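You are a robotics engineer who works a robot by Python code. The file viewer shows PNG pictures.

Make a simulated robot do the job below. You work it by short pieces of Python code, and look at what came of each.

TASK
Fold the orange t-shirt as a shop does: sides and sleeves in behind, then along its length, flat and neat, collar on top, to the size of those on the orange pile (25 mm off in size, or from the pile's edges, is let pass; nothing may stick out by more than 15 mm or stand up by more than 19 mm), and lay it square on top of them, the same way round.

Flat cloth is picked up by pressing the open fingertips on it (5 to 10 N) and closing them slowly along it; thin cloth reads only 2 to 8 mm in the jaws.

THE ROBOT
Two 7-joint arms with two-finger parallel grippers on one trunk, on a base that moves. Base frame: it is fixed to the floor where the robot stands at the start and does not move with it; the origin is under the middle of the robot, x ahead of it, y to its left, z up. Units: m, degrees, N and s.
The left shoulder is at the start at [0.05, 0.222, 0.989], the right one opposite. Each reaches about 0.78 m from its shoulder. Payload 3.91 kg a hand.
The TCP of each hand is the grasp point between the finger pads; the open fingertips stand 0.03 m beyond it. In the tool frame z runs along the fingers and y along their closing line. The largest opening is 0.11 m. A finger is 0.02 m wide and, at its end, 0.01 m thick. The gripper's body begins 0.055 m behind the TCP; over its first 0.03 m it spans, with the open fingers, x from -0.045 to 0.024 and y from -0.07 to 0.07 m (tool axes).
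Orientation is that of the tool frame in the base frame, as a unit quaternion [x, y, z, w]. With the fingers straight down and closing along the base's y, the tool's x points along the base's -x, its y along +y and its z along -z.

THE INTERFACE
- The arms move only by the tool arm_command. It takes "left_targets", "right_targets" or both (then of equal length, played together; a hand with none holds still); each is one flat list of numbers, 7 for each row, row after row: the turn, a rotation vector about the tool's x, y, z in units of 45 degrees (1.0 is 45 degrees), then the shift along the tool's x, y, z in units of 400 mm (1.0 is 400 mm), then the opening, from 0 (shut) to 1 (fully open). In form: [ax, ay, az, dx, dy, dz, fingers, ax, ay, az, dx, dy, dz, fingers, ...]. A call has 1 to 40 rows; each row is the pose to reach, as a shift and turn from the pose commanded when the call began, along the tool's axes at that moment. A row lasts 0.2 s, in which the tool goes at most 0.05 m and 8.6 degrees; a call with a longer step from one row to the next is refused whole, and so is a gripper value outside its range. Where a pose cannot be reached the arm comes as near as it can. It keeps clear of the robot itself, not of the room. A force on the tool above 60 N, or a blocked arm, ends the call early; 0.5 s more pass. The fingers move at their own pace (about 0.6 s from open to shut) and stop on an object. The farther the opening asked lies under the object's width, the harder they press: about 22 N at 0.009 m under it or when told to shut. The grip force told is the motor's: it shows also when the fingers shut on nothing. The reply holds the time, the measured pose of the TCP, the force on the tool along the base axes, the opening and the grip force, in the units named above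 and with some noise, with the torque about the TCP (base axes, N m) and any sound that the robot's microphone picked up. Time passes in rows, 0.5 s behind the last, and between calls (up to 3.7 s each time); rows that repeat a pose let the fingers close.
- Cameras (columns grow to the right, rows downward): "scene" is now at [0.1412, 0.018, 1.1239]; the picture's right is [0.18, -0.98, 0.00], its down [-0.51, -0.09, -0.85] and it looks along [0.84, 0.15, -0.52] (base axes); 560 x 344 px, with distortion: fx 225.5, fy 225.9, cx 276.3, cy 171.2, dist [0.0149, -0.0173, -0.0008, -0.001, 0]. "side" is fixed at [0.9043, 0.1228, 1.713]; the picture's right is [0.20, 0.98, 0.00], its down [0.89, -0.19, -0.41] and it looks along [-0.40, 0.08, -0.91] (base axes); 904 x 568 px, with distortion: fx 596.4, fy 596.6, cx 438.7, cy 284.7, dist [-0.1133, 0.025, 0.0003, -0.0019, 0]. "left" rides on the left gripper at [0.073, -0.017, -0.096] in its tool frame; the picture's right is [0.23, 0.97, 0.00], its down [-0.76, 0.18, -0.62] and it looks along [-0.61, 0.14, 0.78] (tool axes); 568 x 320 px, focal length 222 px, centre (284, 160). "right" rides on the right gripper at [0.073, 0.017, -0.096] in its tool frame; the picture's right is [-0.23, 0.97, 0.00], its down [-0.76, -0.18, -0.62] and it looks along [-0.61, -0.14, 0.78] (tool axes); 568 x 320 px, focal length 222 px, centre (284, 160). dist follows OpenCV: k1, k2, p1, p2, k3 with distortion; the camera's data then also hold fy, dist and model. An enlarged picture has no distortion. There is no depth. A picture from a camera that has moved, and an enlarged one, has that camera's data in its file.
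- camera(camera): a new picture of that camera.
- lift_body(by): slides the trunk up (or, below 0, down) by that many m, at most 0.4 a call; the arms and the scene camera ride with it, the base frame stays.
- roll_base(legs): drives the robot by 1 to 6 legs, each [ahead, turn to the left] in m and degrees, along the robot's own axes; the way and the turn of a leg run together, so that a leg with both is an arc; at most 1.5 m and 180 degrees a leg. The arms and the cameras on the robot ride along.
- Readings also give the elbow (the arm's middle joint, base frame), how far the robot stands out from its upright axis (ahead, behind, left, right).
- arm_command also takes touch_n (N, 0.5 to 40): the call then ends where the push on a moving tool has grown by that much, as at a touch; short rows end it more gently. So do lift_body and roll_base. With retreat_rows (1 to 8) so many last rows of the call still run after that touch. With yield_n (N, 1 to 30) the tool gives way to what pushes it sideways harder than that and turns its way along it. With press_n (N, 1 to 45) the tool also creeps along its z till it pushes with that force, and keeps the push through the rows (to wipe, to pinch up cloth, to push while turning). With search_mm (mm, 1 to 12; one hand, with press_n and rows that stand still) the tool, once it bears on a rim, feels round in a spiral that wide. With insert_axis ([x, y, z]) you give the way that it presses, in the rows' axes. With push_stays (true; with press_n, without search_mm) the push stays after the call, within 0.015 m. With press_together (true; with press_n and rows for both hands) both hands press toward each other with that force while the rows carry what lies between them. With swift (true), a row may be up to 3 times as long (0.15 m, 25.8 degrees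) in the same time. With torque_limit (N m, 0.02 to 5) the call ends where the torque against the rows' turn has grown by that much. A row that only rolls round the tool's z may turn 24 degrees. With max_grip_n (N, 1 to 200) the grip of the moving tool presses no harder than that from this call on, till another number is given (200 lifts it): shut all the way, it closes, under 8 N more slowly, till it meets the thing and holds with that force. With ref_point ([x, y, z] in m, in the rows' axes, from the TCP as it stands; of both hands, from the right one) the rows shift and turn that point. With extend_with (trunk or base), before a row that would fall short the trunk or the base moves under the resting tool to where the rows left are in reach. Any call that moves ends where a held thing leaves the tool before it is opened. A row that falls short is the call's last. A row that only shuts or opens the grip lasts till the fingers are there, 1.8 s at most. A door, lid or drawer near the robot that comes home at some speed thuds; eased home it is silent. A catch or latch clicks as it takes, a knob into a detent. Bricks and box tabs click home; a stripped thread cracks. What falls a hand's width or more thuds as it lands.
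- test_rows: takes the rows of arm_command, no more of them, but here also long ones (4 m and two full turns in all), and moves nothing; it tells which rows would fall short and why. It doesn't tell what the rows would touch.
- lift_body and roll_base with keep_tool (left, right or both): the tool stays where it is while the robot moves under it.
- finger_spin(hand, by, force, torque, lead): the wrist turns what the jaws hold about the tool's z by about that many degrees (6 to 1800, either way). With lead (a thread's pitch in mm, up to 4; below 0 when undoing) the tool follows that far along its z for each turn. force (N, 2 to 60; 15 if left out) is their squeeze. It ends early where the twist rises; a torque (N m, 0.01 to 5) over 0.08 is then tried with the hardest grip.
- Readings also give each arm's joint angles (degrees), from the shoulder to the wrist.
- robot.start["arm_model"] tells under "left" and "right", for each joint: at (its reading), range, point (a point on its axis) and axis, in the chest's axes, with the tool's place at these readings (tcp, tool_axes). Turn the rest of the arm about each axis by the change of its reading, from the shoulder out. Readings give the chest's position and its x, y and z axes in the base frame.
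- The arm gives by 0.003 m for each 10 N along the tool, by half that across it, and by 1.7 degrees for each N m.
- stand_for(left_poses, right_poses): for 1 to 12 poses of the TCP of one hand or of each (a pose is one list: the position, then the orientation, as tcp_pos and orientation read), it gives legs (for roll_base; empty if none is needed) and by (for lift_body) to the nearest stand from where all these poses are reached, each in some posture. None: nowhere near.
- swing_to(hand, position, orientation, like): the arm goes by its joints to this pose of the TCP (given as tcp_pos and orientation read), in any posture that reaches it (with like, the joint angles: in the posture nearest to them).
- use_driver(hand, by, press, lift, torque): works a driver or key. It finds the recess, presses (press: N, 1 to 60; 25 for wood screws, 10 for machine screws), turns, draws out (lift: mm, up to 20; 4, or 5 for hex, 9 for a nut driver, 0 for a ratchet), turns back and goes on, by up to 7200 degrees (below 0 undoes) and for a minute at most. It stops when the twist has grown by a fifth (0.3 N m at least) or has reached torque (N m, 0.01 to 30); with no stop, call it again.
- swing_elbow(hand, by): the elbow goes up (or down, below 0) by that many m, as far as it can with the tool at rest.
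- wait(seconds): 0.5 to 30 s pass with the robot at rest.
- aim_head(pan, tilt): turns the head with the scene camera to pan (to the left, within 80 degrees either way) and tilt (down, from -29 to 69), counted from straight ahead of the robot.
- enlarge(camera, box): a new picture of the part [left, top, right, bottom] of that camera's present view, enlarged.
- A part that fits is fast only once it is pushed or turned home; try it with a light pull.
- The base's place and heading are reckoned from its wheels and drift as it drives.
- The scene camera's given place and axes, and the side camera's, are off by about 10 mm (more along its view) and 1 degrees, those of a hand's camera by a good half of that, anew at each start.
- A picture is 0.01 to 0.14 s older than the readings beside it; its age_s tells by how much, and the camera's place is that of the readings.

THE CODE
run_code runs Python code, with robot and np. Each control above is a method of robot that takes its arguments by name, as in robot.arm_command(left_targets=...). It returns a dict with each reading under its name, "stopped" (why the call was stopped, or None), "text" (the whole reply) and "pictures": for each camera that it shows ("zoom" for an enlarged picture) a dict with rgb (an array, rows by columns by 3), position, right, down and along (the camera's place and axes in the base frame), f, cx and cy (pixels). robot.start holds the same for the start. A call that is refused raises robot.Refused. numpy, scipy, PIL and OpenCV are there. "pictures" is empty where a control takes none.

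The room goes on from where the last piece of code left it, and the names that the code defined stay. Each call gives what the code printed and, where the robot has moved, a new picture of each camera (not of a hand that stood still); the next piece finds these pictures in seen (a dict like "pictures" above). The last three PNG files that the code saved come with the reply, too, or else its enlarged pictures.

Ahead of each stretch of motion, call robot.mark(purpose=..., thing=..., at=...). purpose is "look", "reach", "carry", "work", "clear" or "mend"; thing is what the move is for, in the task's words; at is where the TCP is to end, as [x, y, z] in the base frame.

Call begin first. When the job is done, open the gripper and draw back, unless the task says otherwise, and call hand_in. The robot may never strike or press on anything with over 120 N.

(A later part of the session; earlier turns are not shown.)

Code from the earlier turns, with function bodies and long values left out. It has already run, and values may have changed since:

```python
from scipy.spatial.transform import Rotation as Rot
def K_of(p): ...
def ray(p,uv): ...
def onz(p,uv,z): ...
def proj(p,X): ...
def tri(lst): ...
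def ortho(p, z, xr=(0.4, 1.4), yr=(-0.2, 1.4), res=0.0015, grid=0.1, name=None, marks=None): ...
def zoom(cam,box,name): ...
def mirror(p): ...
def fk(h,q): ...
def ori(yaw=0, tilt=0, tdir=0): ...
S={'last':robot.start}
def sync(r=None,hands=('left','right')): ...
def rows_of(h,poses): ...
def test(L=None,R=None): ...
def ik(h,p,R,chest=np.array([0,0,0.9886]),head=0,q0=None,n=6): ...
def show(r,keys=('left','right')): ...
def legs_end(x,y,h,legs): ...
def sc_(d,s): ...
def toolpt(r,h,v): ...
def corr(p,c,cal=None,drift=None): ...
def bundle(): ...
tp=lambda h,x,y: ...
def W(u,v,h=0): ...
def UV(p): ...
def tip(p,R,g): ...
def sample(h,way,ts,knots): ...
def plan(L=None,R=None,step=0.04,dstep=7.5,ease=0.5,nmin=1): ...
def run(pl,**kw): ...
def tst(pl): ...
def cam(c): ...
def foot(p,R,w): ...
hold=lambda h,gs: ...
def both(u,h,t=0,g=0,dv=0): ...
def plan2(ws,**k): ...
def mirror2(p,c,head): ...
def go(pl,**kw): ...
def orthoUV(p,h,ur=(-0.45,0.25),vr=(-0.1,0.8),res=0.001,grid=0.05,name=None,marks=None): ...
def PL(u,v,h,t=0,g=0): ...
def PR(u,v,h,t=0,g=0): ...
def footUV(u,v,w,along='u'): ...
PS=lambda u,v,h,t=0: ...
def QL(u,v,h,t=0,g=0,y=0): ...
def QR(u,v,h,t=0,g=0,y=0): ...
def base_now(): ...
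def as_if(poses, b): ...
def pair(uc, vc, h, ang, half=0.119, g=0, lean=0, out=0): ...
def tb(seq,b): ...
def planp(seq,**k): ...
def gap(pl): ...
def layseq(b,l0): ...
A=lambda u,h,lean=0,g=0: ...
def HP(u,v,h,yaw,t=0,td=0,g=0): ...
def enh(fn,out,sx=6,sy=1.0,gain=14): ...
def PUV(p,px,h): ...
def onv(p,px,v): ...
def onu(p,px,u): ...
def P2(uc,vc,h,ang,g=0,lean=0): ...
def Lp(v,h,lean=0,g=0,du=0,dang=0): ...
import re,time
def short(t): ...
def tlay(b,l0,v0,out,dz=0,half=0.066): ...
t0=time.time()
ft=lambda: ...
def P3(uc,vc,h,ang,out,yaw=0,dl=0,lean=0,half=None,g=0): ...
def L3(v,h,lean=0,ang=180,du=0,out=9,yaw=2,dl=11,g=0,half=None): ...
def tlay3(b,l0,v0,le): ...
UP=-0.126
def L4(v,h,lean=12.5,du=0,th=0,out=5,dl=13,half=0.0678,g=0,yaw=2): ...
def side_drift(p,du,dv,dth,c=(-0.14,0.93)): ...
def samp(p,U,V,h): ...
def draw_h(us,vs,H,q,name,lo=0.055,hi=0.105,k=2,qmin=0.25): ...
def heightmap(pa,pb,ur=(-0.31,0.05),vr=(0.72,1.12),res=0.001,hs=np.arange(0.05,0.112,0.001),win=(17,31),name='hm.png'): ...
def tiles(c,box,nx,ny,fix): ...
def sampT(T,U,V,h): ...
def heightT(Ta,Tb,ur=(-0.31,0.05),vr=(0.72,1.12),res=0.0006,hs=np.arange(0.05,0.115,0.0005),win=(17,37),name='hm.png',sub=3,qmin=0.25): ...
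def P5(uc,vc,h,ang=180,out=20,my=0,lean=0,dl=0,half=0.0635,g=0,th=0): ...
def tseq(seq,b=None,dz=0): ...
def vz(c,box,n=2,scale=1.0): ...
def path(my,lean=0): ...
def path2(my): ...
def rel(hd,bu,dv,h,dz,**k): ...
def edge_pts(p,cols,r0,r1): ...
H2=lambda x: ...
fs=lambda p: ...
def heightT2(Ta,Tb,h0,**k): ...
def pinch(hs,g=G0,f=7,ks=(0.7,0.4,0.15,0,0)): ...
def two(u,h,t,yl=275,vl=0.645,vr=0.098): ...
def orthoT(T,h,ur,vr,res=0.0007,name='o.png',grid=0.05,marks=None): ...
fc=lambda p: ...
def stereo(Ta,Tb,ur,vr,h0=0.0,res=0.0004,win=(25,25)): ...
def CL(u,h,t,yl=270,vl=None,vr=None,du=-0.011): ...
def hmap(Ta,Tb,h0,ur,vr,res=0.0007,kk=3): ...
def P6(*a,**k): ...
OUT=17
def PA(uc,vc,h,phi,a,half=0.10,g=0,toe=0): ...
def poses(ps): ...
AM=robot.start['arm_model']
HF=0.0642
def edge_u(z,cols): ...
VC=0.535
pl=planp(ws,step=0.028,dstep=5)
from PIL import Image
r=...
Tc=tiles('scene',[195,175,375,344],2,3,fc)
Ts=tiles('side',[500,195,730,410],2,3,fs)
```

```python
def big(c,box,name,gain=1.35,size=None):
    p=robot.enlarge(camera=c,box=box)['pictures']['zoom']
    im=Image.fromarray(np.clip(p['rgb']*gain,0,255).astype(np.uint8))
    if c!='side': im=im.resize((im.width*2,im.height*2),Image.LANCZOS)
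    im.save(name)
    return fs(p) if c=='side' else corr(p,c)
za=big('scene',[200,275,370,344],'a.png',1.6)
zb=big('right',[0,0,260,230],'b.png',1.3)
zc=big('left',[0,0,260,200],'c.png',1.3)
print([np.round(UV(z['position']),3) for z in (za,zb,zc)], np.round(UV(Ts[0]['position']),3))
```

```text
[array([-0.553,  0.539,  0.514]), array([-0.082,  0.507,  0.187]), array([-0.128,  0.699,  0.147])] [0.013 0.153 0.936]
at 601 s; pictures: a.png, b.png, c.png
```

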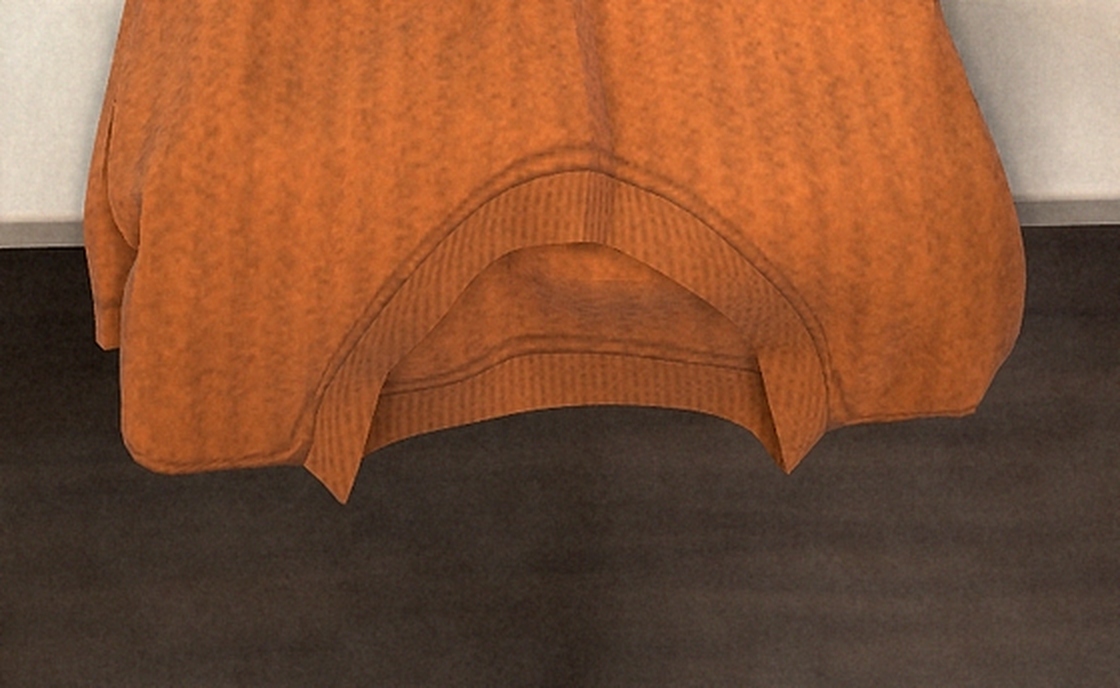

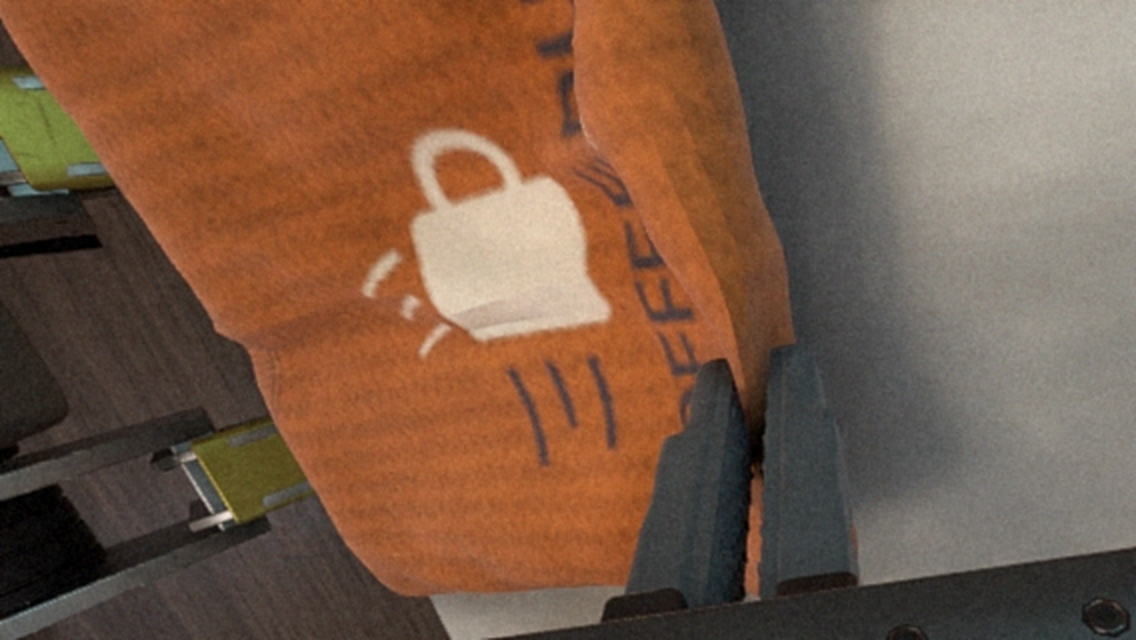

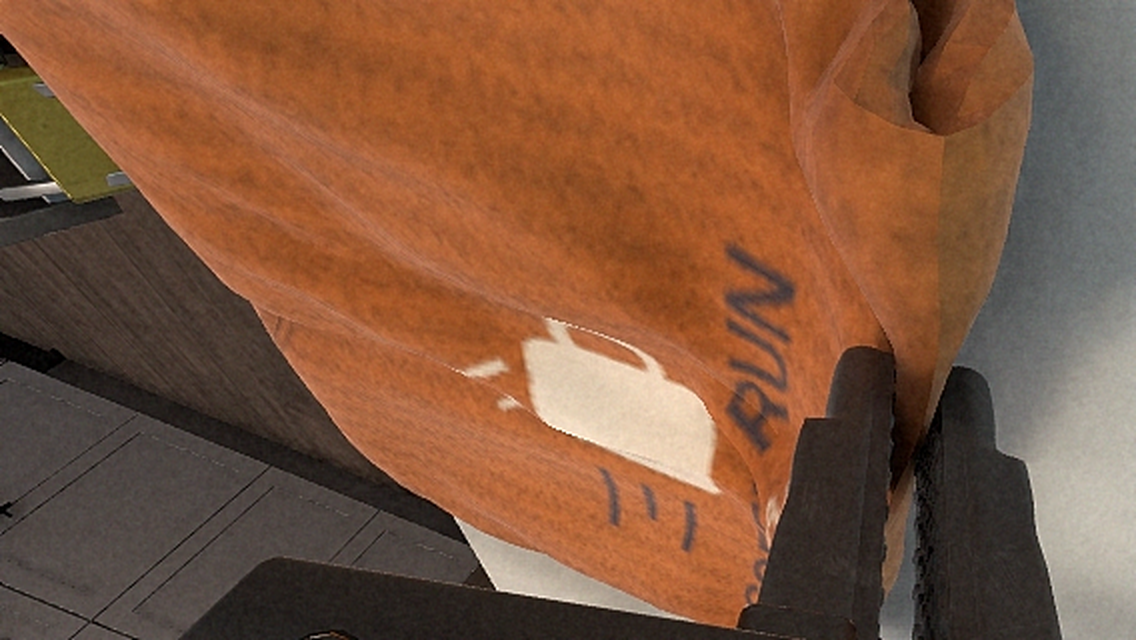

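```python
VC=0.5314
pl=planp([P6(-0.122,VC,0.042,89,OUT,0,12,half=HF)],step=0.012,dstep=4);print(gap(pl),len(pl['left']))
robot.mark(purpose='work',thing='orange t-shirt',at=[float(x) for x in pl['left'][-1][0]])
r=go(pl);ft()
Tc=tiles('scene',[195,175,375,344],2,3,fc)
Ts=tiles('side',[500,195,730,410],2,3,fs)
orthoT(Tc,0.022,(-0.48,-0.06),(0.32,0.75),res=0.0005,name='a.png')
orthoT(Ts,0.022,(-0.48,-0.06),(0.32,0.75),res=0.0005,name='b.png')
za=big('scene',[200,265,370,344],'c.png',1.6)
```

```text
0.06763771793827414 2
t 602.7 stopped: None | base [0.1932, 0.4771, 1.0] chest [0.1907, 0.4794, 1.1699]
  left [0.7558, 0.5657, 0.847] F [-0.3, -0.7, 0.7] w 0.0073 g 8.0 q [78.8, 3.7, -105.1, 26.5, -60.3, 77.9, 109.7]
  right [0.7576, 0.4191, 0.8474] F [2.0, -0.7, 0.5] w 0.0069 g 9.1 q [73.2, 2.4, -80.4, 25.0, -84.6, 83.2, -68.7]
   ["left joints allow a turn about the tool's z of: [280.0, -60.0]", "right joints allow a turn about the tool's z of: [240.0, -100.0]", 'stops so far: 2']
[array([-0.1209,  0.5956,  0.042 ]), array([-0.1231,  0.4672,  0.042 ])]
at 603 s; pictures: scene, right, left, side, a.png, b.png, c.png
```

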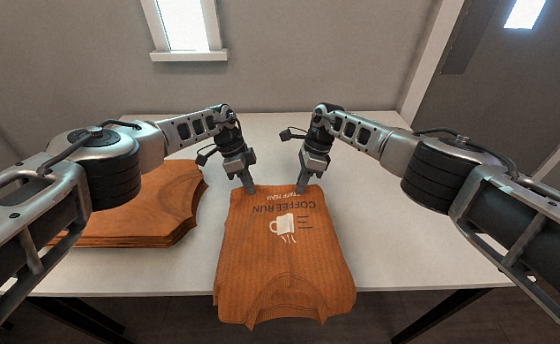

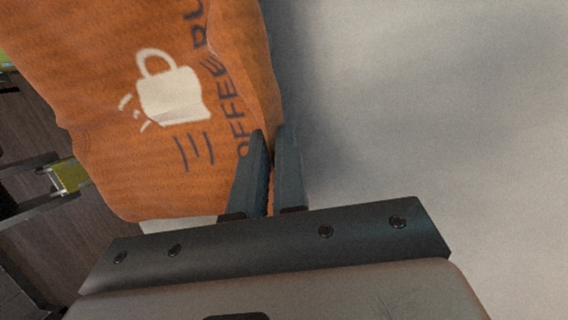

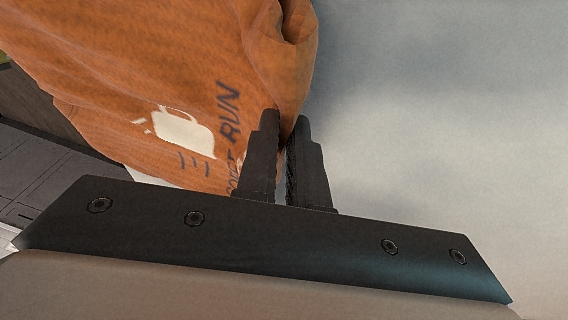

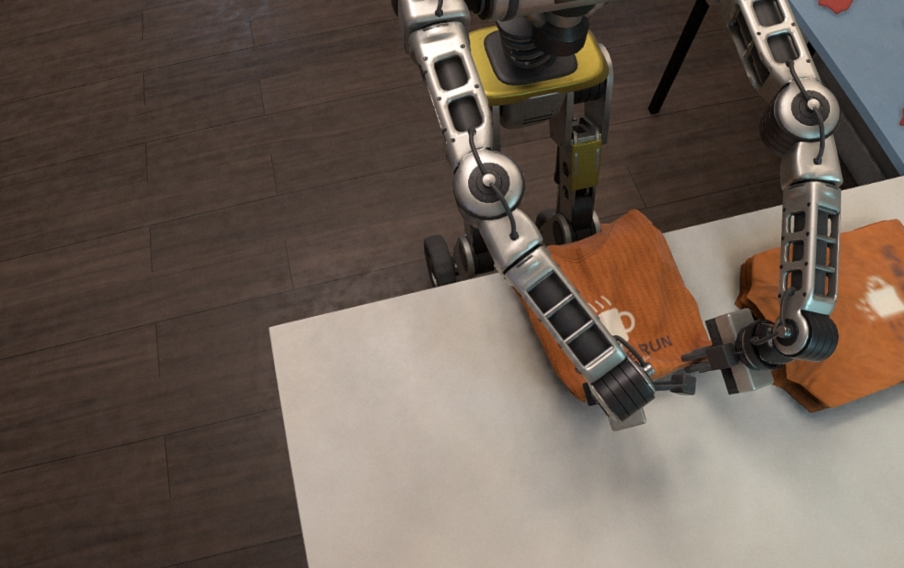

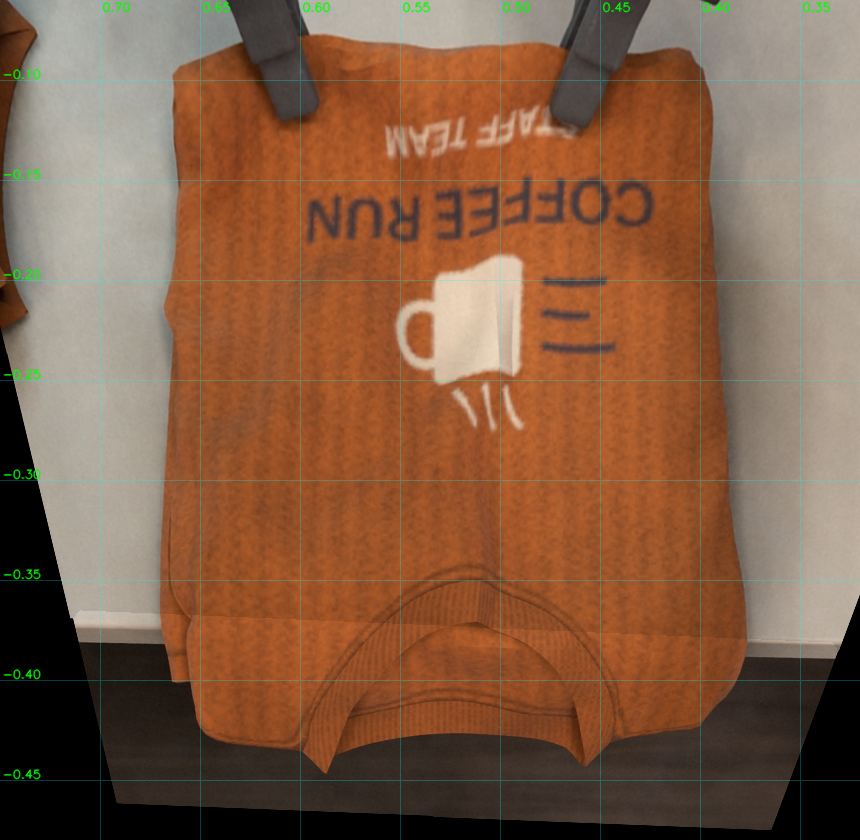

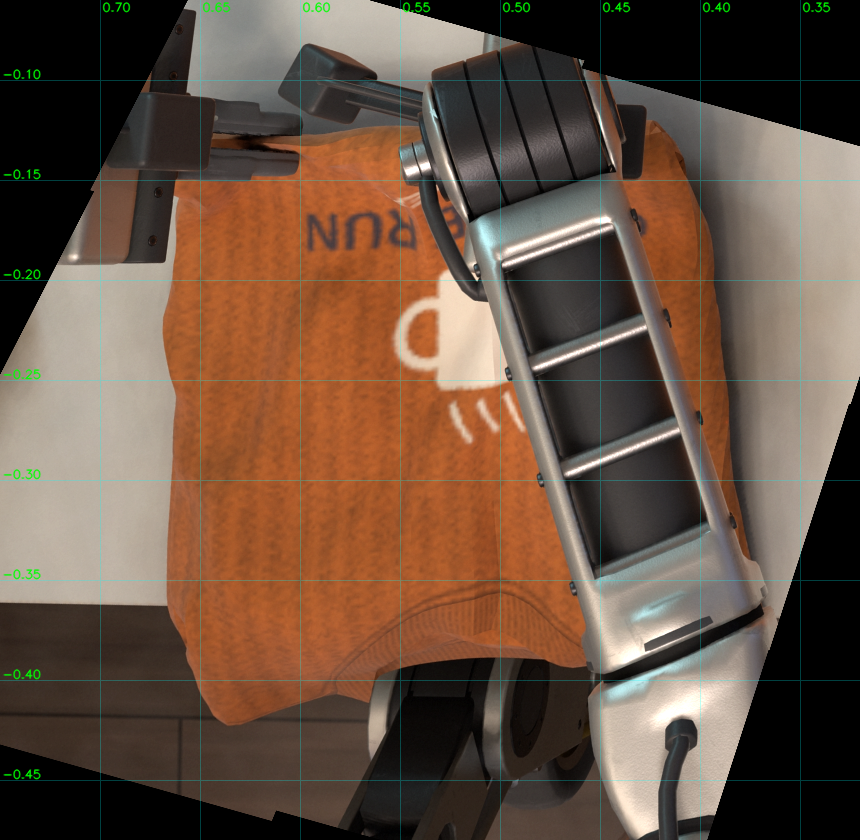

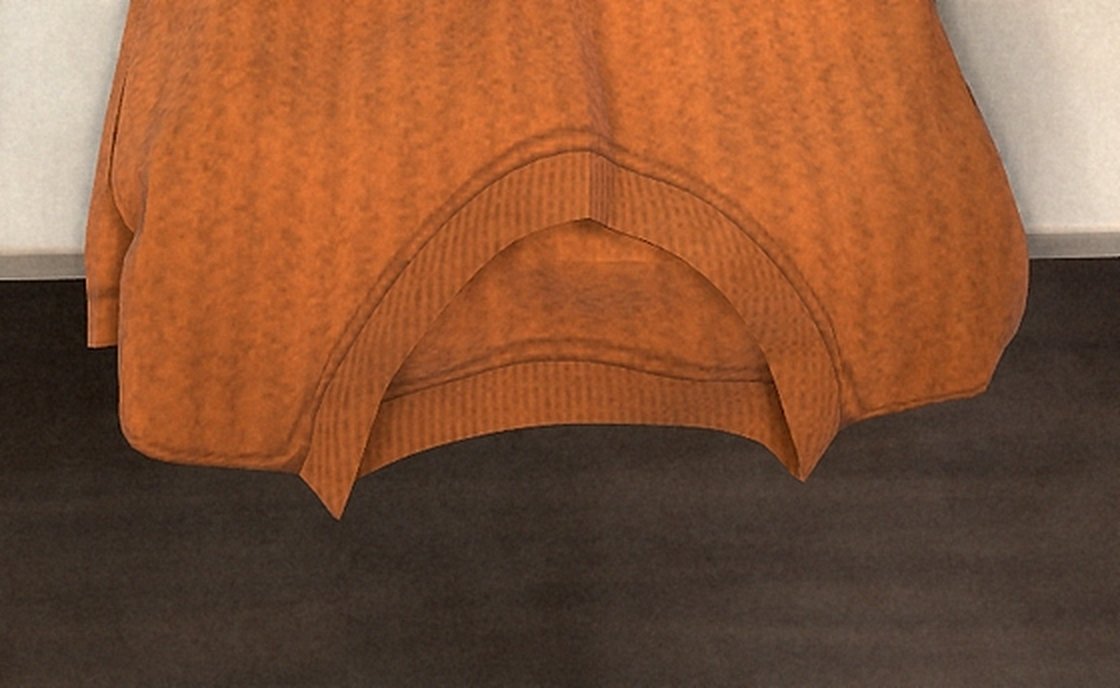

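```python
R0=ori(-90,90,0)
def PK(uc,vc,h,psi,pitch,toe=(0,0),dl=0,half=0.10,g=0,roll=0):
    res=[]
    for s,t in zip((1,-1),toe):
        Rp=Rot.from_euler('z',psi+1.7,degrees=True)
        Rm=Rp*Rot.from_euler('y',pitch+s*dl,degrees=True)*Rot.from_euler('z',t,degrees=True)*R0
        off=(Rp*Rot.from_euler('y',pitch,degrees=True)*Rot.from_euler('z',roll,degrees=True)).apply([0,s*half,0])
        res.append(tip(W(uc,vc,h)+off,Rm,g))
    return res
a=PK(-0.38,0.53,0.01,-1,12);b=PA(-0.38,0.53,0.01,-1,12)
print([(np.abs(x[0]-y[0]).max().round(4),(x[1].inv()*y[1]).magnitude().round(4)) for x,y in zip(a,b)])
def tmulti(items):
    L=[];R=[]
    for ps,b,dz in items:
        l,r_=as_if(ps,b)
        L.append((l[0]-[0,0,dz],l[1],l[2]));R.append((r_[0]-[0,0,dz],r_[1],r_[2]))
    return test(L,R)
import time
n0=base_now();print(n0, S['last']['text'][-900:])
B1=(-0.90,0.535,-0.7)
t0=time.time()
for toe in [(0,0),(-15,-15),(-25,-10)]:
    pre=[(P6(-0.125,VC,0.13,89,OUT,0,4,half=0.085),n0,0),(PK(-0.40,0.53,0.14,-1,70,toe),B1,0),(PK(-0.47,0.53,0.05,-1,30,toe),B1,0),(PK(-0.45,0.53,0.0,-1,10,toe),B1,0),(PK(-0.36,0.53,0.03,-1,10,toe),B1,0),
         (PK(-0.33,0.53,0.15,-1,45,toe),B1,0),(PK(-0.30,0.53,0.28,-1,65,toe),B1,0),(PK(-0.33,0.53,0.39,-1,75,toe),B1,0)]
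    print(toe,short(tmulti(pre)))
print(time.time()-t0)
```

```text
Traceback (most recent call last):
  File "code216", line 11, in <module>
    print([(np.abs(x[0]-y[0]).max().round(4),(x[1].inv()*y[1]).magnitude().round(4)) for x,y in zip(a,b)])
                                             ^^^^^^^^^^^^^^^^^^^^^^^^^^^^^^^^^^^
AttributeError: 'float' object has no attribute 'round'
at 603 s; pictures: none, as the robot has not moved
```

```python
print([(np.abs(x[0]-y[0]).max(),(x[1].inv()*y[1]).magnitude()) for x,y in zip(a,b)])
def tmulti(items):
    L=[];R=[]
    for ps,b,dz in items:
        l,r_=as_if(ps,b)
        L.append((l[0]-[0,0,dz],l[1],l[2]));R.append((r_[0]-[0,0,dz],r_[1],r_[2]))
    return test(L,R)
import time
n0=base_now();print(n0, S['last']['text'][-1100:])
B1=(-0.90,0.535,-0.7)
t0=time.time()
for toe in [(0,0),(-15,-15),(-25,-10)]:
    pre=[(P6(-0.125,VC,0.13,89,OUT,0,4,half=0.085),n0,0),(PK(-0.40,0.53,0.14,-1,70,toe),B1,0),(PK(-0.47,0.53,0.05,-1,30,toe),B1,0),(PK(-0.45,0.53,0.0,-1,10,toe),B1,0),(PK(-0.36,0.53,0.03,-1,10,toe),B1,0),
         (PK(-0.33,0.53,0.15,-1,45,toe),B1,0),(PK(-0.30,0.53,0.28,-1,65,toe),B1,0),(PK(-0.33,0.53,0.39,-1,75,toe),B1,0)]
    print(toe,short(tmulti(pre)))
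print(time.time()-t0)
print(AM['left']['range'],AM['right']['range'])
```

```text
[(np.float64(1.1102230246251565e-16), 4.0792198665315547e-16), (np.float64(5.551115123125783e-17), 4.0792198665315547e-16)]
[-0.6827  0.5359 -0.7   ] clock: 602.7
left_tcp_pos: [0.7558, 0.5657, 0.847]
left_orientation: [0.679, 0.713, -0.174, 0.031]
left_contact_force: [-0.3, -0.7, 0.7]
left_moment: [0.14, 0.05, -0.1]
left_gripper_width: 0.0073
left_grip_force: 8.0
left_joint angles: [78.8, 3.7, -105.1, 26.5, -60.3, 77.9, 109.7]
left_elbow: [0.529, 0.706, 1.107]
right_tcp_pos: [0.7576, 0.4191, 0.8474]
right_orientation: [0.702, 0.689, 0.031, -0.178]
right_contact_force: [2.0, -0.7, 0.5]
right_moment: [0.14, 0.26, -0.04]
right_gripper_width: 0.0069
right_grip_force: 9.1
right_joint angles: [73.2, 2.4, -80.4, 25.0, -84.6, 83.2, -68.7]
right_elbow: [0.53, 0.269, 1.087]
left joints allow a turn about the tool's z of: [280.0, -60.0]
right joints allow a turn about the tool's z of: [240.0, -100.0]
trunk travel left (down, up): [-0.412, 0.071]
robot x, y, heading: [0.1932, 0.4771, 1.0]
stands out: [0.65, 0.29, 0.29, 0.29]
chest position: [0.1907, 0.4794, 1.1699]
chest axes: [[0.9999, 0.0149, 0.0001], [-0.0149, 0.9999, -0.0001], [-0.0001, 0.0001, 1.0]]
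head pan, tilt: [-1.8, 43.0]
stops so far: 2
(0, 0) l 3, 4, 5, 6 joint 5, 7 at its end ; r 3, 4, 5, 6 joint 3, 5 at its end 
(-15, -15) l 3, 4, 5, 6 joint 5, 7 at its end ; r 4, 5 joint 3, 5 at its end 
(-25, -10) r 4, 5 joint 3, 5 at its end 
1.8511226177215576
[[-66.0, 170.0], [-23.0, 147.0], [-147.0, 147.0], [2.0, 144.0], [-164.0, 164.0], [-115.0, 115.0], [-172.0, 172.0]] [[-66.0, 170.0], [-23.0, 147.0], [-147.0, 147.0], [2.0, 144.0], [-164.0, 164.0], [-115.0, 115.0], [-172.0, 172.0]]
at 603 s; pictures: scene, side
```

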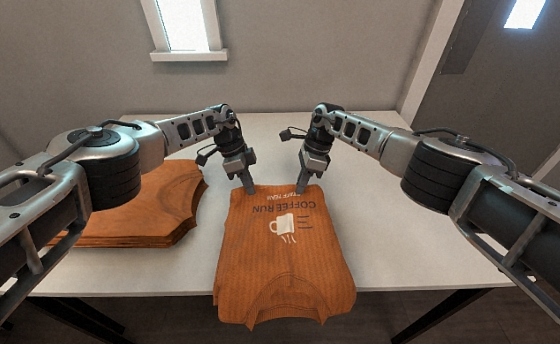

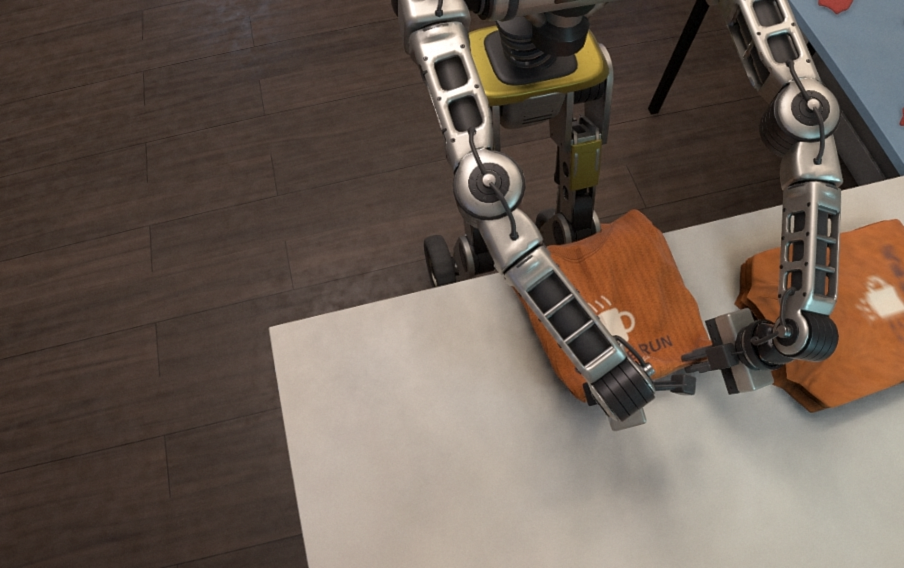

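```python
t0=time.time()
for ub in(-0.92,-1.0):
  for dz in(-0.10,-0.2):
    for toe in [(0,0),(-15,0),(-15,10),(-25,-5)]:
        B1=(ub,0.535,-0.7)
        pre=[(P6(-0.125,VC,0.13,89,OUT,0,4,half=0.085),n0,0),(PK(-0.42,0.53,0.16,-1,60,toe),B1,0),(PK(-0.47,0.53,-dz+0.02,-1,30,toe),B1,0),(PK(-0.46,0.53,-0.01,-1,10,toe),B1,dz),(PK(-0.38,0.53,0.0,-1,10,toe),B1,dz),(PK(-0.36,0.53,0.03,-1,10,toe),B1,dz),
         (PK(-0.33,0.53,0.12,-1,35,toe),B1,dz),(PK(-0.32,0.53,0.2,-1,55,toe),B1,dz),(PK(-0.36,0.53,0.39,-1,70,toe),B1,0.03),(PK(-0.46,0.53,0.39,-1,85,toe),B1,0.03)]
        print(ub,dz,toe,short(tmulti(pre)))
print(time.time()-t0)
```

```text
-0.92 -0.1 (0, 0) l 3, 4, 5, 6, 7 joint 5, 7 at its end ; r 4, 5, 6, 7 joint 3, 5 at its end 
-0.92 -0.1 (-15, 0) l 3, 4, 5, 6, 7 joint 5, 7 at its end ; r 4, 5, 6, 7 joint 3, 5 at its end 
-0.92 -0.1 (-15, 10) l 3, 4, 5, 6, 7 joint 5, 7 at its end ; r 3, 4, 5, 6, 7 joint 5 at its end 
-0.92 -0.1 (-25, -5) r 4, 5, 6 joint 3, 5 at its end 
-0.92 -0.2 (0, 0) l 3, 4, 5, 6, 7 joint 5, 7 at its end ; r 4, 5, 6 joint 3, 5 at its end 
-0.92 -0.2 (-15, 0) l 3, 4, 5, 6, 7 joint 5, 7 at its end ; r 4, 5, 6 joint 3, 5 at its end 
-0.92 -0.2 (-15, 10) l 3, 4, 5, 6, 7 joint 5, 7 at its end ; r 4, 5, 6, 7 joint 5 at its end 
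-0.92 -0.2 (-25, -5) OK
-1.0 -0.1 (0, 0) l 3, 4, 5, 6, 7 joint 5, 7 at its end ; r 4, 5, 6 joint 3, 5 at its end 
-1.0 -0.1 (-15, 0) l 3, 4, 5, 6, 7 joint 5, 7 at its end ; r 4, 5, 6 joint 3, 5 at its end 
-1.0 -0.1 (-15, 10) l 3, 4, 5, 6, 7 joint 5, 7 at its end ; r 3, 4, 5, 6, 7 joint 5 at its end 
-1.0 -0.1 (-25, -5) r 4, 5, 6 joint 3, 5 at its end 
-1.0 -0.2 (0, 0) l 4, 5, 6, 7 joint 5, 7 at its end ; r 4, 5, 6 joint 3, 5 at its end 
-1.0 -0.2 (-15, 0) l 4, 5, 6, 7 joint 5, 7 at its end ; r 4, 5, 6 joint 3, 5 at its end 
-1.0 -0.2 (-15, 10) l 4, 5, 6, 7 joint 5, 7 at its end ; r 4, 5, 6, 7 joint 5 at its end 
-1.0 -0.2 (-25, -5) OK
7.731525659561157
at 603 s; pictures: scene, side
```

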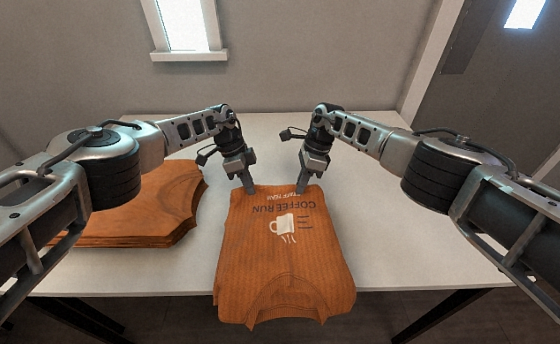

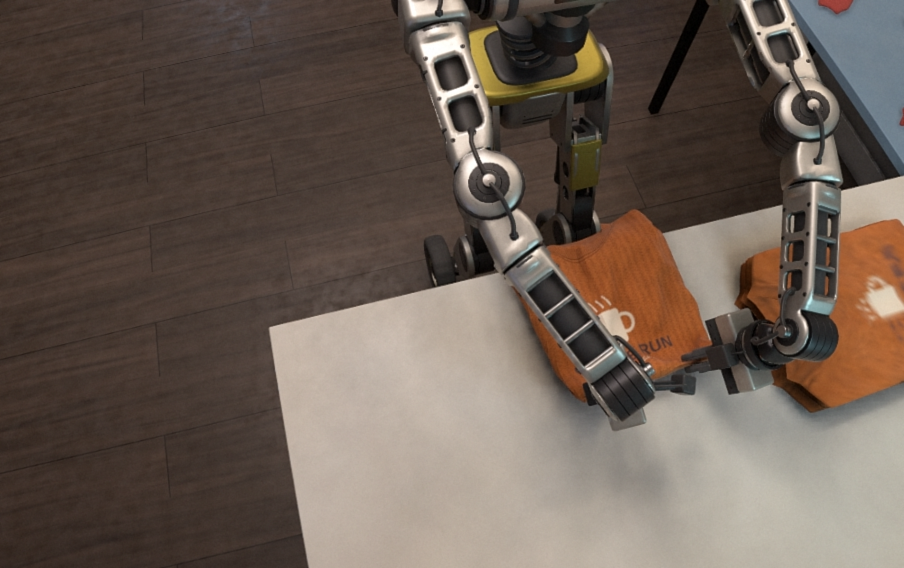

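```python
def chain(toe,B2,pe,ub=-0.92,dz=-0.2,dz2=0.03,vtop=1.13,ptop=80,dl=0):
    B1=(ub,0.535,-0.7)
    pre=[(P6(-0.125,VC,0.13,89,OUT,0,4,half=0.085),n0,0),(PK(-0.42,0.53,0.16,-1,60,toe),B1,0),(PK(-0.47,0.53,-dz+0.02,-1,30,toe),B1,0),(PK(-0.46,0.53,-0.01,-1,10,toe),B1,dz),(PK(-0.38,0.53,0.0,-1,10,toe),B1,dz),(PK(-0.36,0.53,0.03,-1,10,toe),B1,dz),
         (PK(-0.33,0.53,0.12,-1,35,toe),B1,dz),(PK(-0.32,0.53,0.2,-1,55,toe),B1,dz),(PK(-0.36,0.53,0.39,-1,70,toe),B1,0.03),(PK(-0.42,0.53,0.39,-1,80,toe),B1,0.03)]
    lay=[(PK(-0.17,vtop,0.39,65,ptop,toe),B2,dz2),(PK(UP,vtop,0.37,90,ptop,toe),B2,dz2)]
    for f in(0.25,0.5,0.75,1):
        lay.append((PK(UP,vtop+(0.86-vtop)*f,0.37+(0.10-0.37)*f,90,ptop+(pe+8-ptop)*f,toe,dl*f),B2,dz2))
    lay+=[(PK(UP,0.80,0.078,90,pe,toe,dl),B2,dz2),(PK(UP,0.73,0.085,90,pe,toe,dl),B2,dz2)]
    return pre+lay
t0=time.time()
toe=(-25,-5)
for B2 in[(-0.58,0.82,35),(-0.58,0.72,40),(-0.58,0.62,45),(-0.64,0.72,30),(-0.64,0.62,35),(-0.58,0.72,25)]:
    for pe in(60,45,30):
        print(B2,pe,short(tmulti(chain(toe,B2,pe))))
print(time.time()-t0)
```

```text
(-0.58, 0.82, 35) 60 l 11, 12, 13, 14, 15, 16, 17, 18 joint 6, 7 at its end 
(-0.58, 0.82, 35) 45 l 11, 12, 13, 14, 15, 16, 17, 18 joint 6, 7 at its end ; r 18 joint 7 at its end 
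(-0.58, 0.82, 35) 30 l 11, 12, 13, 14, 15, 16, 17, 18 joint 6, 7 at its end 
(-0.58, 0.72, 40) 60 l 12, 13, 14, 15, 16, 17, 18 joint 6, 7 at its end ; r 12, 13 the arm is stretched
(-0.58, 0.72, 40) 45 l 12, 13, 14, 15, 16, 17, 18 joint 6, 7 at its end ; r 12, 13 the arm is stretched
(-0.58, 0.72, 40) 30 l 12, 13, 14, 15, 16, 17, 18 joint 6, 7 at its end ; r 12, 13 the arm is stretched
(-0.58, 0.62, 45) 60 l 14, 15, 16, 17, 18 joint 5, 7 at its end ; r 11, 12, 13 the arm is stretched
(-0.58, 0.62, 45) 45 l 14, 15, 16, 17, 18 joint 5, 7 at its end ; r 11, 12, 13 the arm is stretched
(-0.58, 0.62, 45) 30 l 14, 15, 16, 17, 18 joint 5, 7 at its end ; r 11, 12, 13 the arm is stretched
(-0.64, 0.72, 30) 60 l 12, 13, 14, 15, 16, 17, 18 joint 6, 7 at its end ; r 11, 12, 13, 14 the arm is stretched
(-0.64, 0.72, 30) 45 l 12, 13, 14, 15, 16, 17, 18 joint 6, 7 at its end ; r 11, 12, 13, 14 the arm is stretched
(-0.64, 0.72, 30) 30 l 12, 13, 14, 15, 16, 17, 18 joint 6, 7 at its end ; r 11, 12, 13, 14 the arm is stretched
(-0.64, 0.62, 35) 60 l 14, 15, 16, 17, 18 joint 5, 7 at its end ; r 11, 12, 13, 14, 15 the arm is stretched
(-0.64, 0.62, 35) 45 l 14, 15, 16, 17, 18 joint 5, 7 at its end ; r 11, 12, 13, 14 the arm is stretched
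(-0.64, 0.62, 35) 30 l 14, 15, 16, 17, 18 joint 5, 7 at its end ; r 11, 12, 13, 14 the arm is stretched
(-0.58, 0.72, 25) 60 l 12, 13, 14, 15, 16, 17, 18 joint 6, 7 at its end ; r 11, 12, 13, 14 joint 2 at its end 
(-0.58, 0.72, 25) 45 l 12, 13, 14, 15, 16, 17, 18 joint 6, 7 at its end ; r 11, 12, 13 joint 2 at its end 
(-0.58, 0.72, 25) 30 l 12, 13, 14, 15, 16, 17, 18 joint 6, 7 at its end ; r 11, 12, 13 joint 2 at its end 
20.485541343688965
at 603 s; pictures: scene, side
```

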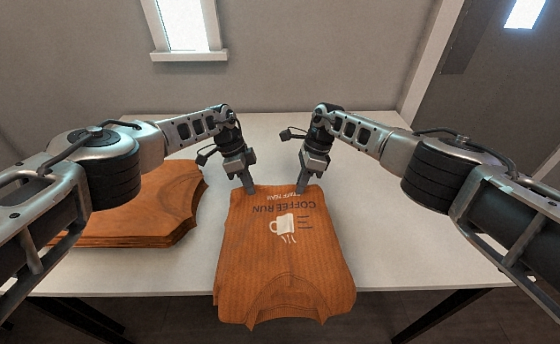

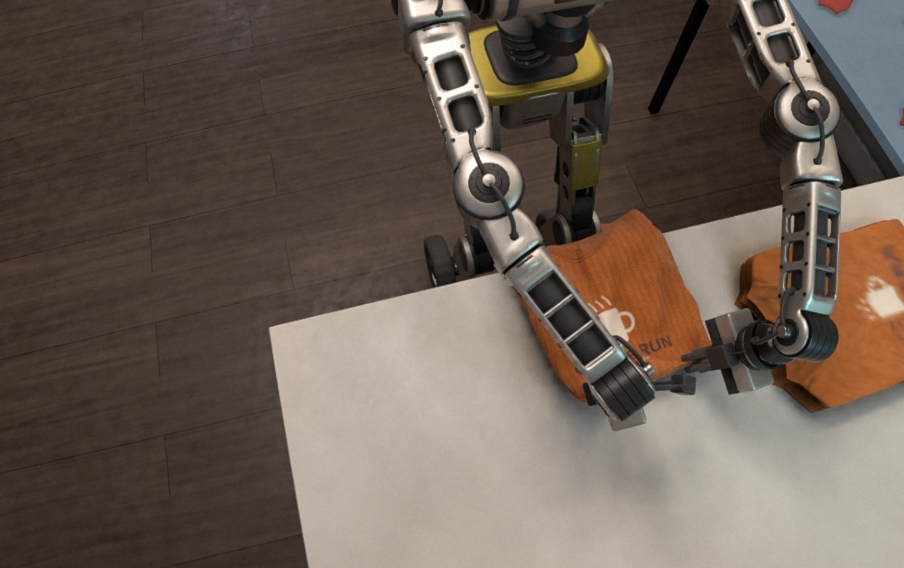

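```python
def fl(ps,f):
    return [(p[0],p[1]*Rot.from_euler('z',180*k,degrees=True),p[2]) for p,k in zip(ps,f)]
def chain1(toe,f,ub=-0.92,dz=-0.2,pc=10):
    B1=(ub,0.535,-0.7);K=lambda *a,**k:fl(PK(*a,**k),f)
    return [(P6(-0.125,VC,0.13,89,OUT,0,4,half=0.085),n0,0),(fl(PK(-0.40,0.53,0.16,-1,85,toe,half=0.13),[x*0.5 for x in f]),B1,0),(K(-0.42,0.53,0.17,-1,60,toe,half=0.12),B1,0),(K(-0.47,0.53,-dz+0.02,-1,30,toe),B1,0),(K(-0.46,0.53,-0.01,-1,pc,toe),B1,dz),(K(-0.38,0.53,0.0,-1,pc,toe),B1,dz),(K(-0.36,0.53,0.03,-1,pc,toe),B1,dz),
         (K(-0.33,0.53,0.12,-1,35,toe),B1,dz),(K(-0.32,0.53,0.2,-1,55,toe),B1,dz),(K(-0.36,0.53,0.39,-1,70,toe),B1,0.03),(K(-0.42,0.53,0.39,-1,80,toe),B1,0.03)]
t0=time.time()
for f in[(1,1),(1,0)]:
  for dz in(-0.1,-0.2):
    for toe in[(0,0),(-15,0),(-15,15),(-25,-5),(-25,10),(0,25),(-25,25)]:
        it=chain1(toe,f,dz=dz);print(f,dz,toe,short(tmulti(it)),round(gap({'left':[it[5][0][0]],'right':[it[5][0][1]]}),3))
print(time.time()-t0)
```

```text
(1, 1) -0.1 (0, 0) l 3, 4, 5 joint 3, 7 at its end ; r 4, 5, 6, 7, 8 joint 5, 7 at its end  0.051
(1, 1) -0.1 (-15, 0) l 3, 4 joint 3, 7 at its end ; r 4, 5, 6, 7, 8 joint 5, 7 at its end  0.091
(1, 1) -0.1 (-15, 15) l 3, 4 joint 3, 7 at its end ; r 4, 5, 6, 7, 8 joint 5 at its end  0.127
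(1, 1) -0.1 (-25, -5) l 3, 4 joint 3, 7 at its end ; r 4, 5, 6, 7, 8 joint 5, 7 at its end  0.103
(1, 1) -0.1 (-25, 10) l 3, 4 joint 3, 7 at its end ; r 4, 5, 6, 7, 8 joint 5, 7 at its end  0.144
(1, 1) -0.1 (0, 25) l 3, 4, 5 joint 3, 7 at its end  0.11
(1, 1) -0.1 (-25, 25) l 3, 4 joint 3, 7 at its end  0.18
(1, 1) -0.2 (0, 0) l 3, 4, 5 joint 3, 7 at its end ; r 4, 5, 6, 7, 8 joint 5, 7 at its end  0.051
(1, 1) -0.2 (-15, 0) l 3, 4 joint 3, 7 at its end ; r 4, 5, 6, 7, 8 joint 5, 7 at its end  0.091
(1, 1) -0.2 (-15, 15) l 3, 4 joint 3, 7 at its end ; r 4, 5, 6, 7, 8 joint 5, 7 at its end  0.127
(1, 1) -0.2 (-25, -5) l 3, 4 joint 3, 7 at its end ; r 4, 5, 6, 7, 8 joint 5, 7 at its end  0.103
(1, 1) -0.2 (-25, 10) l 3, 4 joint 3, 7 at its end ; r 4, 5, 6, 7, 8 joint 5, 7 at its end  0.144
(1, 1) -0.2 (0, 25) l 3, 4, 5 joint 3, 7 at its end  0.11
(1, 1) -0.2 (-25, 25) l 3, 4 joint 3, 7 at its end  0.18
(1, 0) -0.1 (0, 0) l 3, 4, 5 joint 3, 7 at its end ; r 5, 6, 7, 8 joint 3, 5 at its end  -0.012
(1, 0) -0.1 (-15, 0) l 3, 4 joint 3, 7 at its end ; r 5, 6, 7, 8 joint 3, 5 at its end  0.03
(1, 0) -0.1 (-15, 15) l 3, 4 joint 3, 7 at its end ; r 4, 5, 6, 7, 8 joint 5 at its end  0.067
(1, 0) -0.1 (-25, -5) l 3, 4 joint 3, 7 at its end ; r 5, 6, 7 joint 3, 5 at its end  0.049
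(1, 0) -0.1 (-25, 10) l 3, 4 joint 3, 7 at its end ; r 4, 5, 6, 7, 8 joint 5 at its end  0.082
(1, 0) -0.1 (0, 25) l 3, 4, 5 joint 3, 7 at its end  0.059
(1, 0) -0.1 (-25, 25) l 3, 4 joint 3, 7 at its end  0.124
(1, 0) -0.2 (0, 0) l 3, 4, 5 joint 3, 7 at its end ; r 5, 6, 7 joint 3, 5 at its end  -0.012
(1, 0) -0.2 (-15, 0) l 3, 4 joint 3, 7 at its end ; r 5, 6, 7 joint 3, 5 at its end  0.03
(1, 0) -0.2 (-15, 15) l 3, 4 joint 3, 7 at its end ; r 4, 5, 6, 7, 8 joint 5 at its end  0.067
(1, 0) -0.2 (-25, -5) l 3, 4 joint 3, 7 at its end  0.049
(1, 0) -0.2 (-25, 10) l 3, 4 joint 3, 7 at its end ; r 5, 6, 7, 8 joint 5 at its end  0.082
(1, 0) -0.2 (0, 25) l 3, 4, 5 joint 3, 7 at its end  0.059
(1, 0) -0.2 (-25, 25) l 3, 4 joint 3, 7 at its end  0.124
31.11753749847412
at 603 s; pictures: scene, side
```

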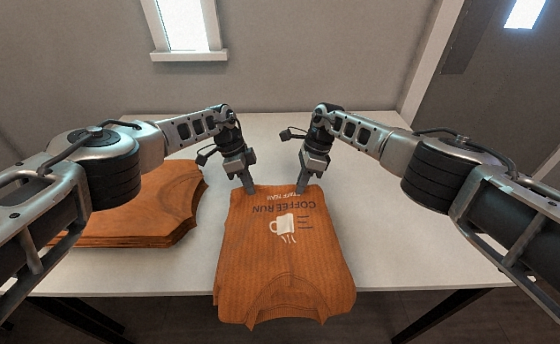

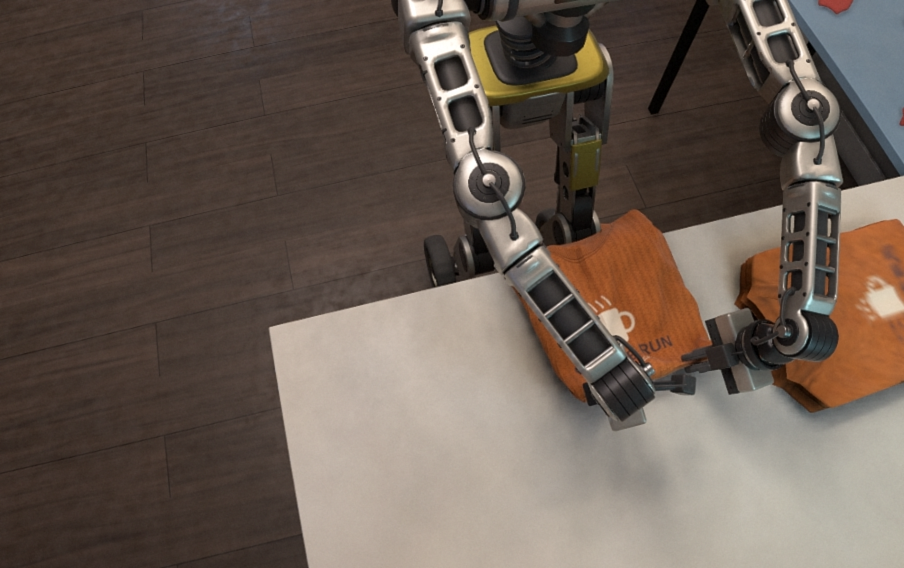

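```python
def rows_unw(h,ps):
    rows=np.array(rows_of(h,ps),float).reshape(-1,7);prev=np.zeros(3)
    for r_ in rows:
        v=r_[:3]*45;n=np.linalg.norm(v)
        if n>1e-6:
            alt=v*(1-360/n)
            if np.linalg.norm(alt-prev)<np.linalg.norm(v-prev): v=alt
        prev=v;r_[:3]=v/45
    return [float(x) for x in rows.ravel()]
def tmulti(items):
    L=[];R=[]
    for ps,b,dz in items:
        l,r_=as_if(ps,b)
        L.append((l[0]-[0,0,dz],l[1],l[2]));R.append((r_[0]-[0,0,dz],r_[1],r_[2]))
    return robot.test_rows(left_targets=rows_unw('left',L),right_targets=rows_unw('right',R))['text']
for f in[(1,1),(1,0)]:
    for toe in[(-25,-5),(-15,10),(-25,25)]:
        it=chain1(toe,f,dz=-0.2);t=tmulti(it);print(f,toe,short(t))
print(t)
```

```text
(1, 1) (-25, -5) r 4, 5, 6, 7, 8 joint 5, 7 at its end 
(1, 1) (-15, 10) l 4, 5, 6, 7, 8 joint 5 at its end ; r 4, 5, 6, 7, 8 joint 5, 7 at its end 
(1, 1) (-25, 25) OK
(1, 0) (-25, -5) OK
(1, 0) (-15, 10) l 4, 5, 6, 7, 8 joint 5 at its end ; r 5, 6, 7, 8 joint 5 at its end 
(1, 0) (-25, 25) OK
every row is in reach
at 603 s; pictures: scene, side
```

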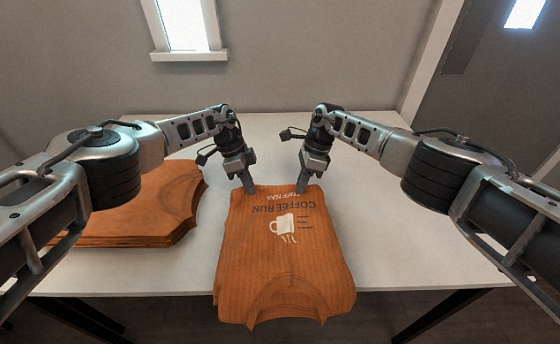

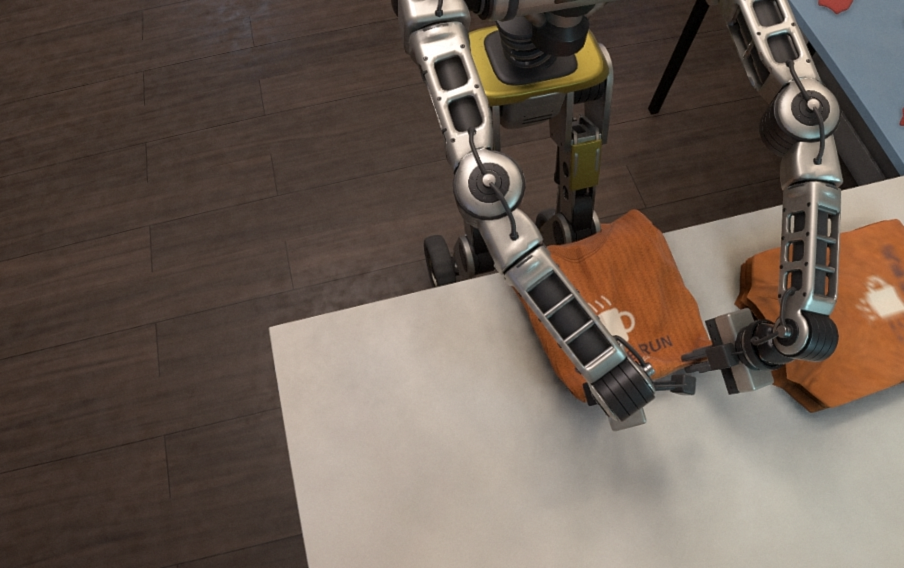

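```python
def chain2(toe,f,B2,pe,dz2=0.03,vtop=1.13,ptop=80,dl=0):
    K=lambda *a,**k:fl(PK(*a,**k),f)
    lay=[(K(-0.17,vtop,0.39,65,ptop,toe),B2,dz2),(K(UP,vtop,0.37,90,ptop,toe),B2,dz2)]
    for x in(0.25,0.5,0.75,1):
        lay.append((K(UP,vtop+(0.86-vtop)*x,0.37+(0.10-0.37)*x,90,ptop+(pe+8-ptop)*x,toe,dl*x),B2,dz2))
    lay+=[(K(UP,0.80,0.078,90,pe,toe,dl),B2,dz2),(K(UP,0.73,0.085,90,pe,toe,dl),B2,dz2)]
    return lay
t0=time.time()
for f,toe in[((1,0),(-25,-5)),((1,0),(-25,25)),((1,1),(-25,25))]:
  for B2 in[(-0.58,0.84,35),(-0.56,0.78,45),(-0.58,0.84,22)]:
    for pe in(55,35):
        c1=chain1(toe,f);print(f,toe,B2,pe,short(tmulti(c1[:3]+c1[-1:]+chain2(toe,f,B2,pe))))
print(time.time()-t0)
```

```text
(1, 0) (-25, -5) (-0.58, 0.84, 35) 55 l 10, 11, 12 the arm would meet the
(1, 0) (-25, -5) (-0.58, 0.84, 35) 35 l 10, 11, 12 joint 2, 6 at its end 
(1, 0) (-25, -5) (-0.56, 0.78, 45) 55 l 10, 11, 12 the arm would meet the
(1, 0) (-25, -5) (-0.56, 0.78, 45) 35 l 10, 11, 12 joint 2, 6 at its end ; r 11 joint 7 at its end 
(1, 0) (-25, -5) (-0.58, 0.84, 22) 55 l 11, 12 the arm would meet the; r 6 the arm is stretched
(1, 0) (-25, -5) (-0.58, 0.84, 22) 35 l 10, 11, 12 joint 2, 6 at its end ; r 6 the arm is stretched
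(1, 0) (-25, 25) (-0.58, 0.84, 35) 55 l 10, 11, 12 the arm would meet the; r 6, 7 the arm is stretched
(1, 0) (-25, 25) (-0.58, 0.84, 35) 35 l 10, 11, 12 joint 2, 6 at its end ; r 6, 7, 11, 12 the arm is stretched
(1, 0) (-25, 25) (-0.56, 0.78, 45) 55 l 10, 11, 12 the arm would meet the; r 6, 7 the arm is stretched
(1, 0) (-25, 25) (-0.56, 0.78, 45) 35 l 10, 11, 12 joint 2, 6 at its end ; r 6, 7 the arm is stretched
(1, 0) (-25, 25) (-0.58, 0.84, 22) 55 l 11, 12 the arm would meet the; r 5, 6, 7, 8 joint 4 at its end 
(1, 0) (-25, 25) (-0.58, 0.84, 22) 35 l 10, 11, 12 joint 2, 6 at its end ; r 5, 6, 7, 8, 11, 12 joint 4 at its end 
(1, 1) (-25, 25) (-0.58, 0.84, 35) 55 l 10, 11, 12 the arm would meet the; r 6, 7 the arm is stretched
(1, 1) (-25, 25) (-0.58, 0.84, 35) 35 l 10, 11, 12 joint 2, 6 at its end ; r 6, 7 the arm is stretched
(1, 1) (-25, 25) (-0.56, 0.78, 45) 55 l 10, 11, 12 the arm would meet the; r 6, 7 the arm is stretched
(1, 1) (-25, 25) (-0.56, 0.78, 45) 35 l 10, 11, 12 joint 2, 6 at its end ; r 6, 7 the arm is stretched
(1, 1) (-25, 25) (-0.58, 0.84, 22) 55 l 11, 12 the arm would meet the; r 5, 6, 7, 8 the arm is stretched
(1, 1) (-25, 25) (-0.58, 0.84, 22) 35 l 10, 11, 12 joint 2, 6 at its end ; r 5, 6, 7, 8 the arm is stretched
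23.10166621208191
at 603 s; pictures: scene, side
```

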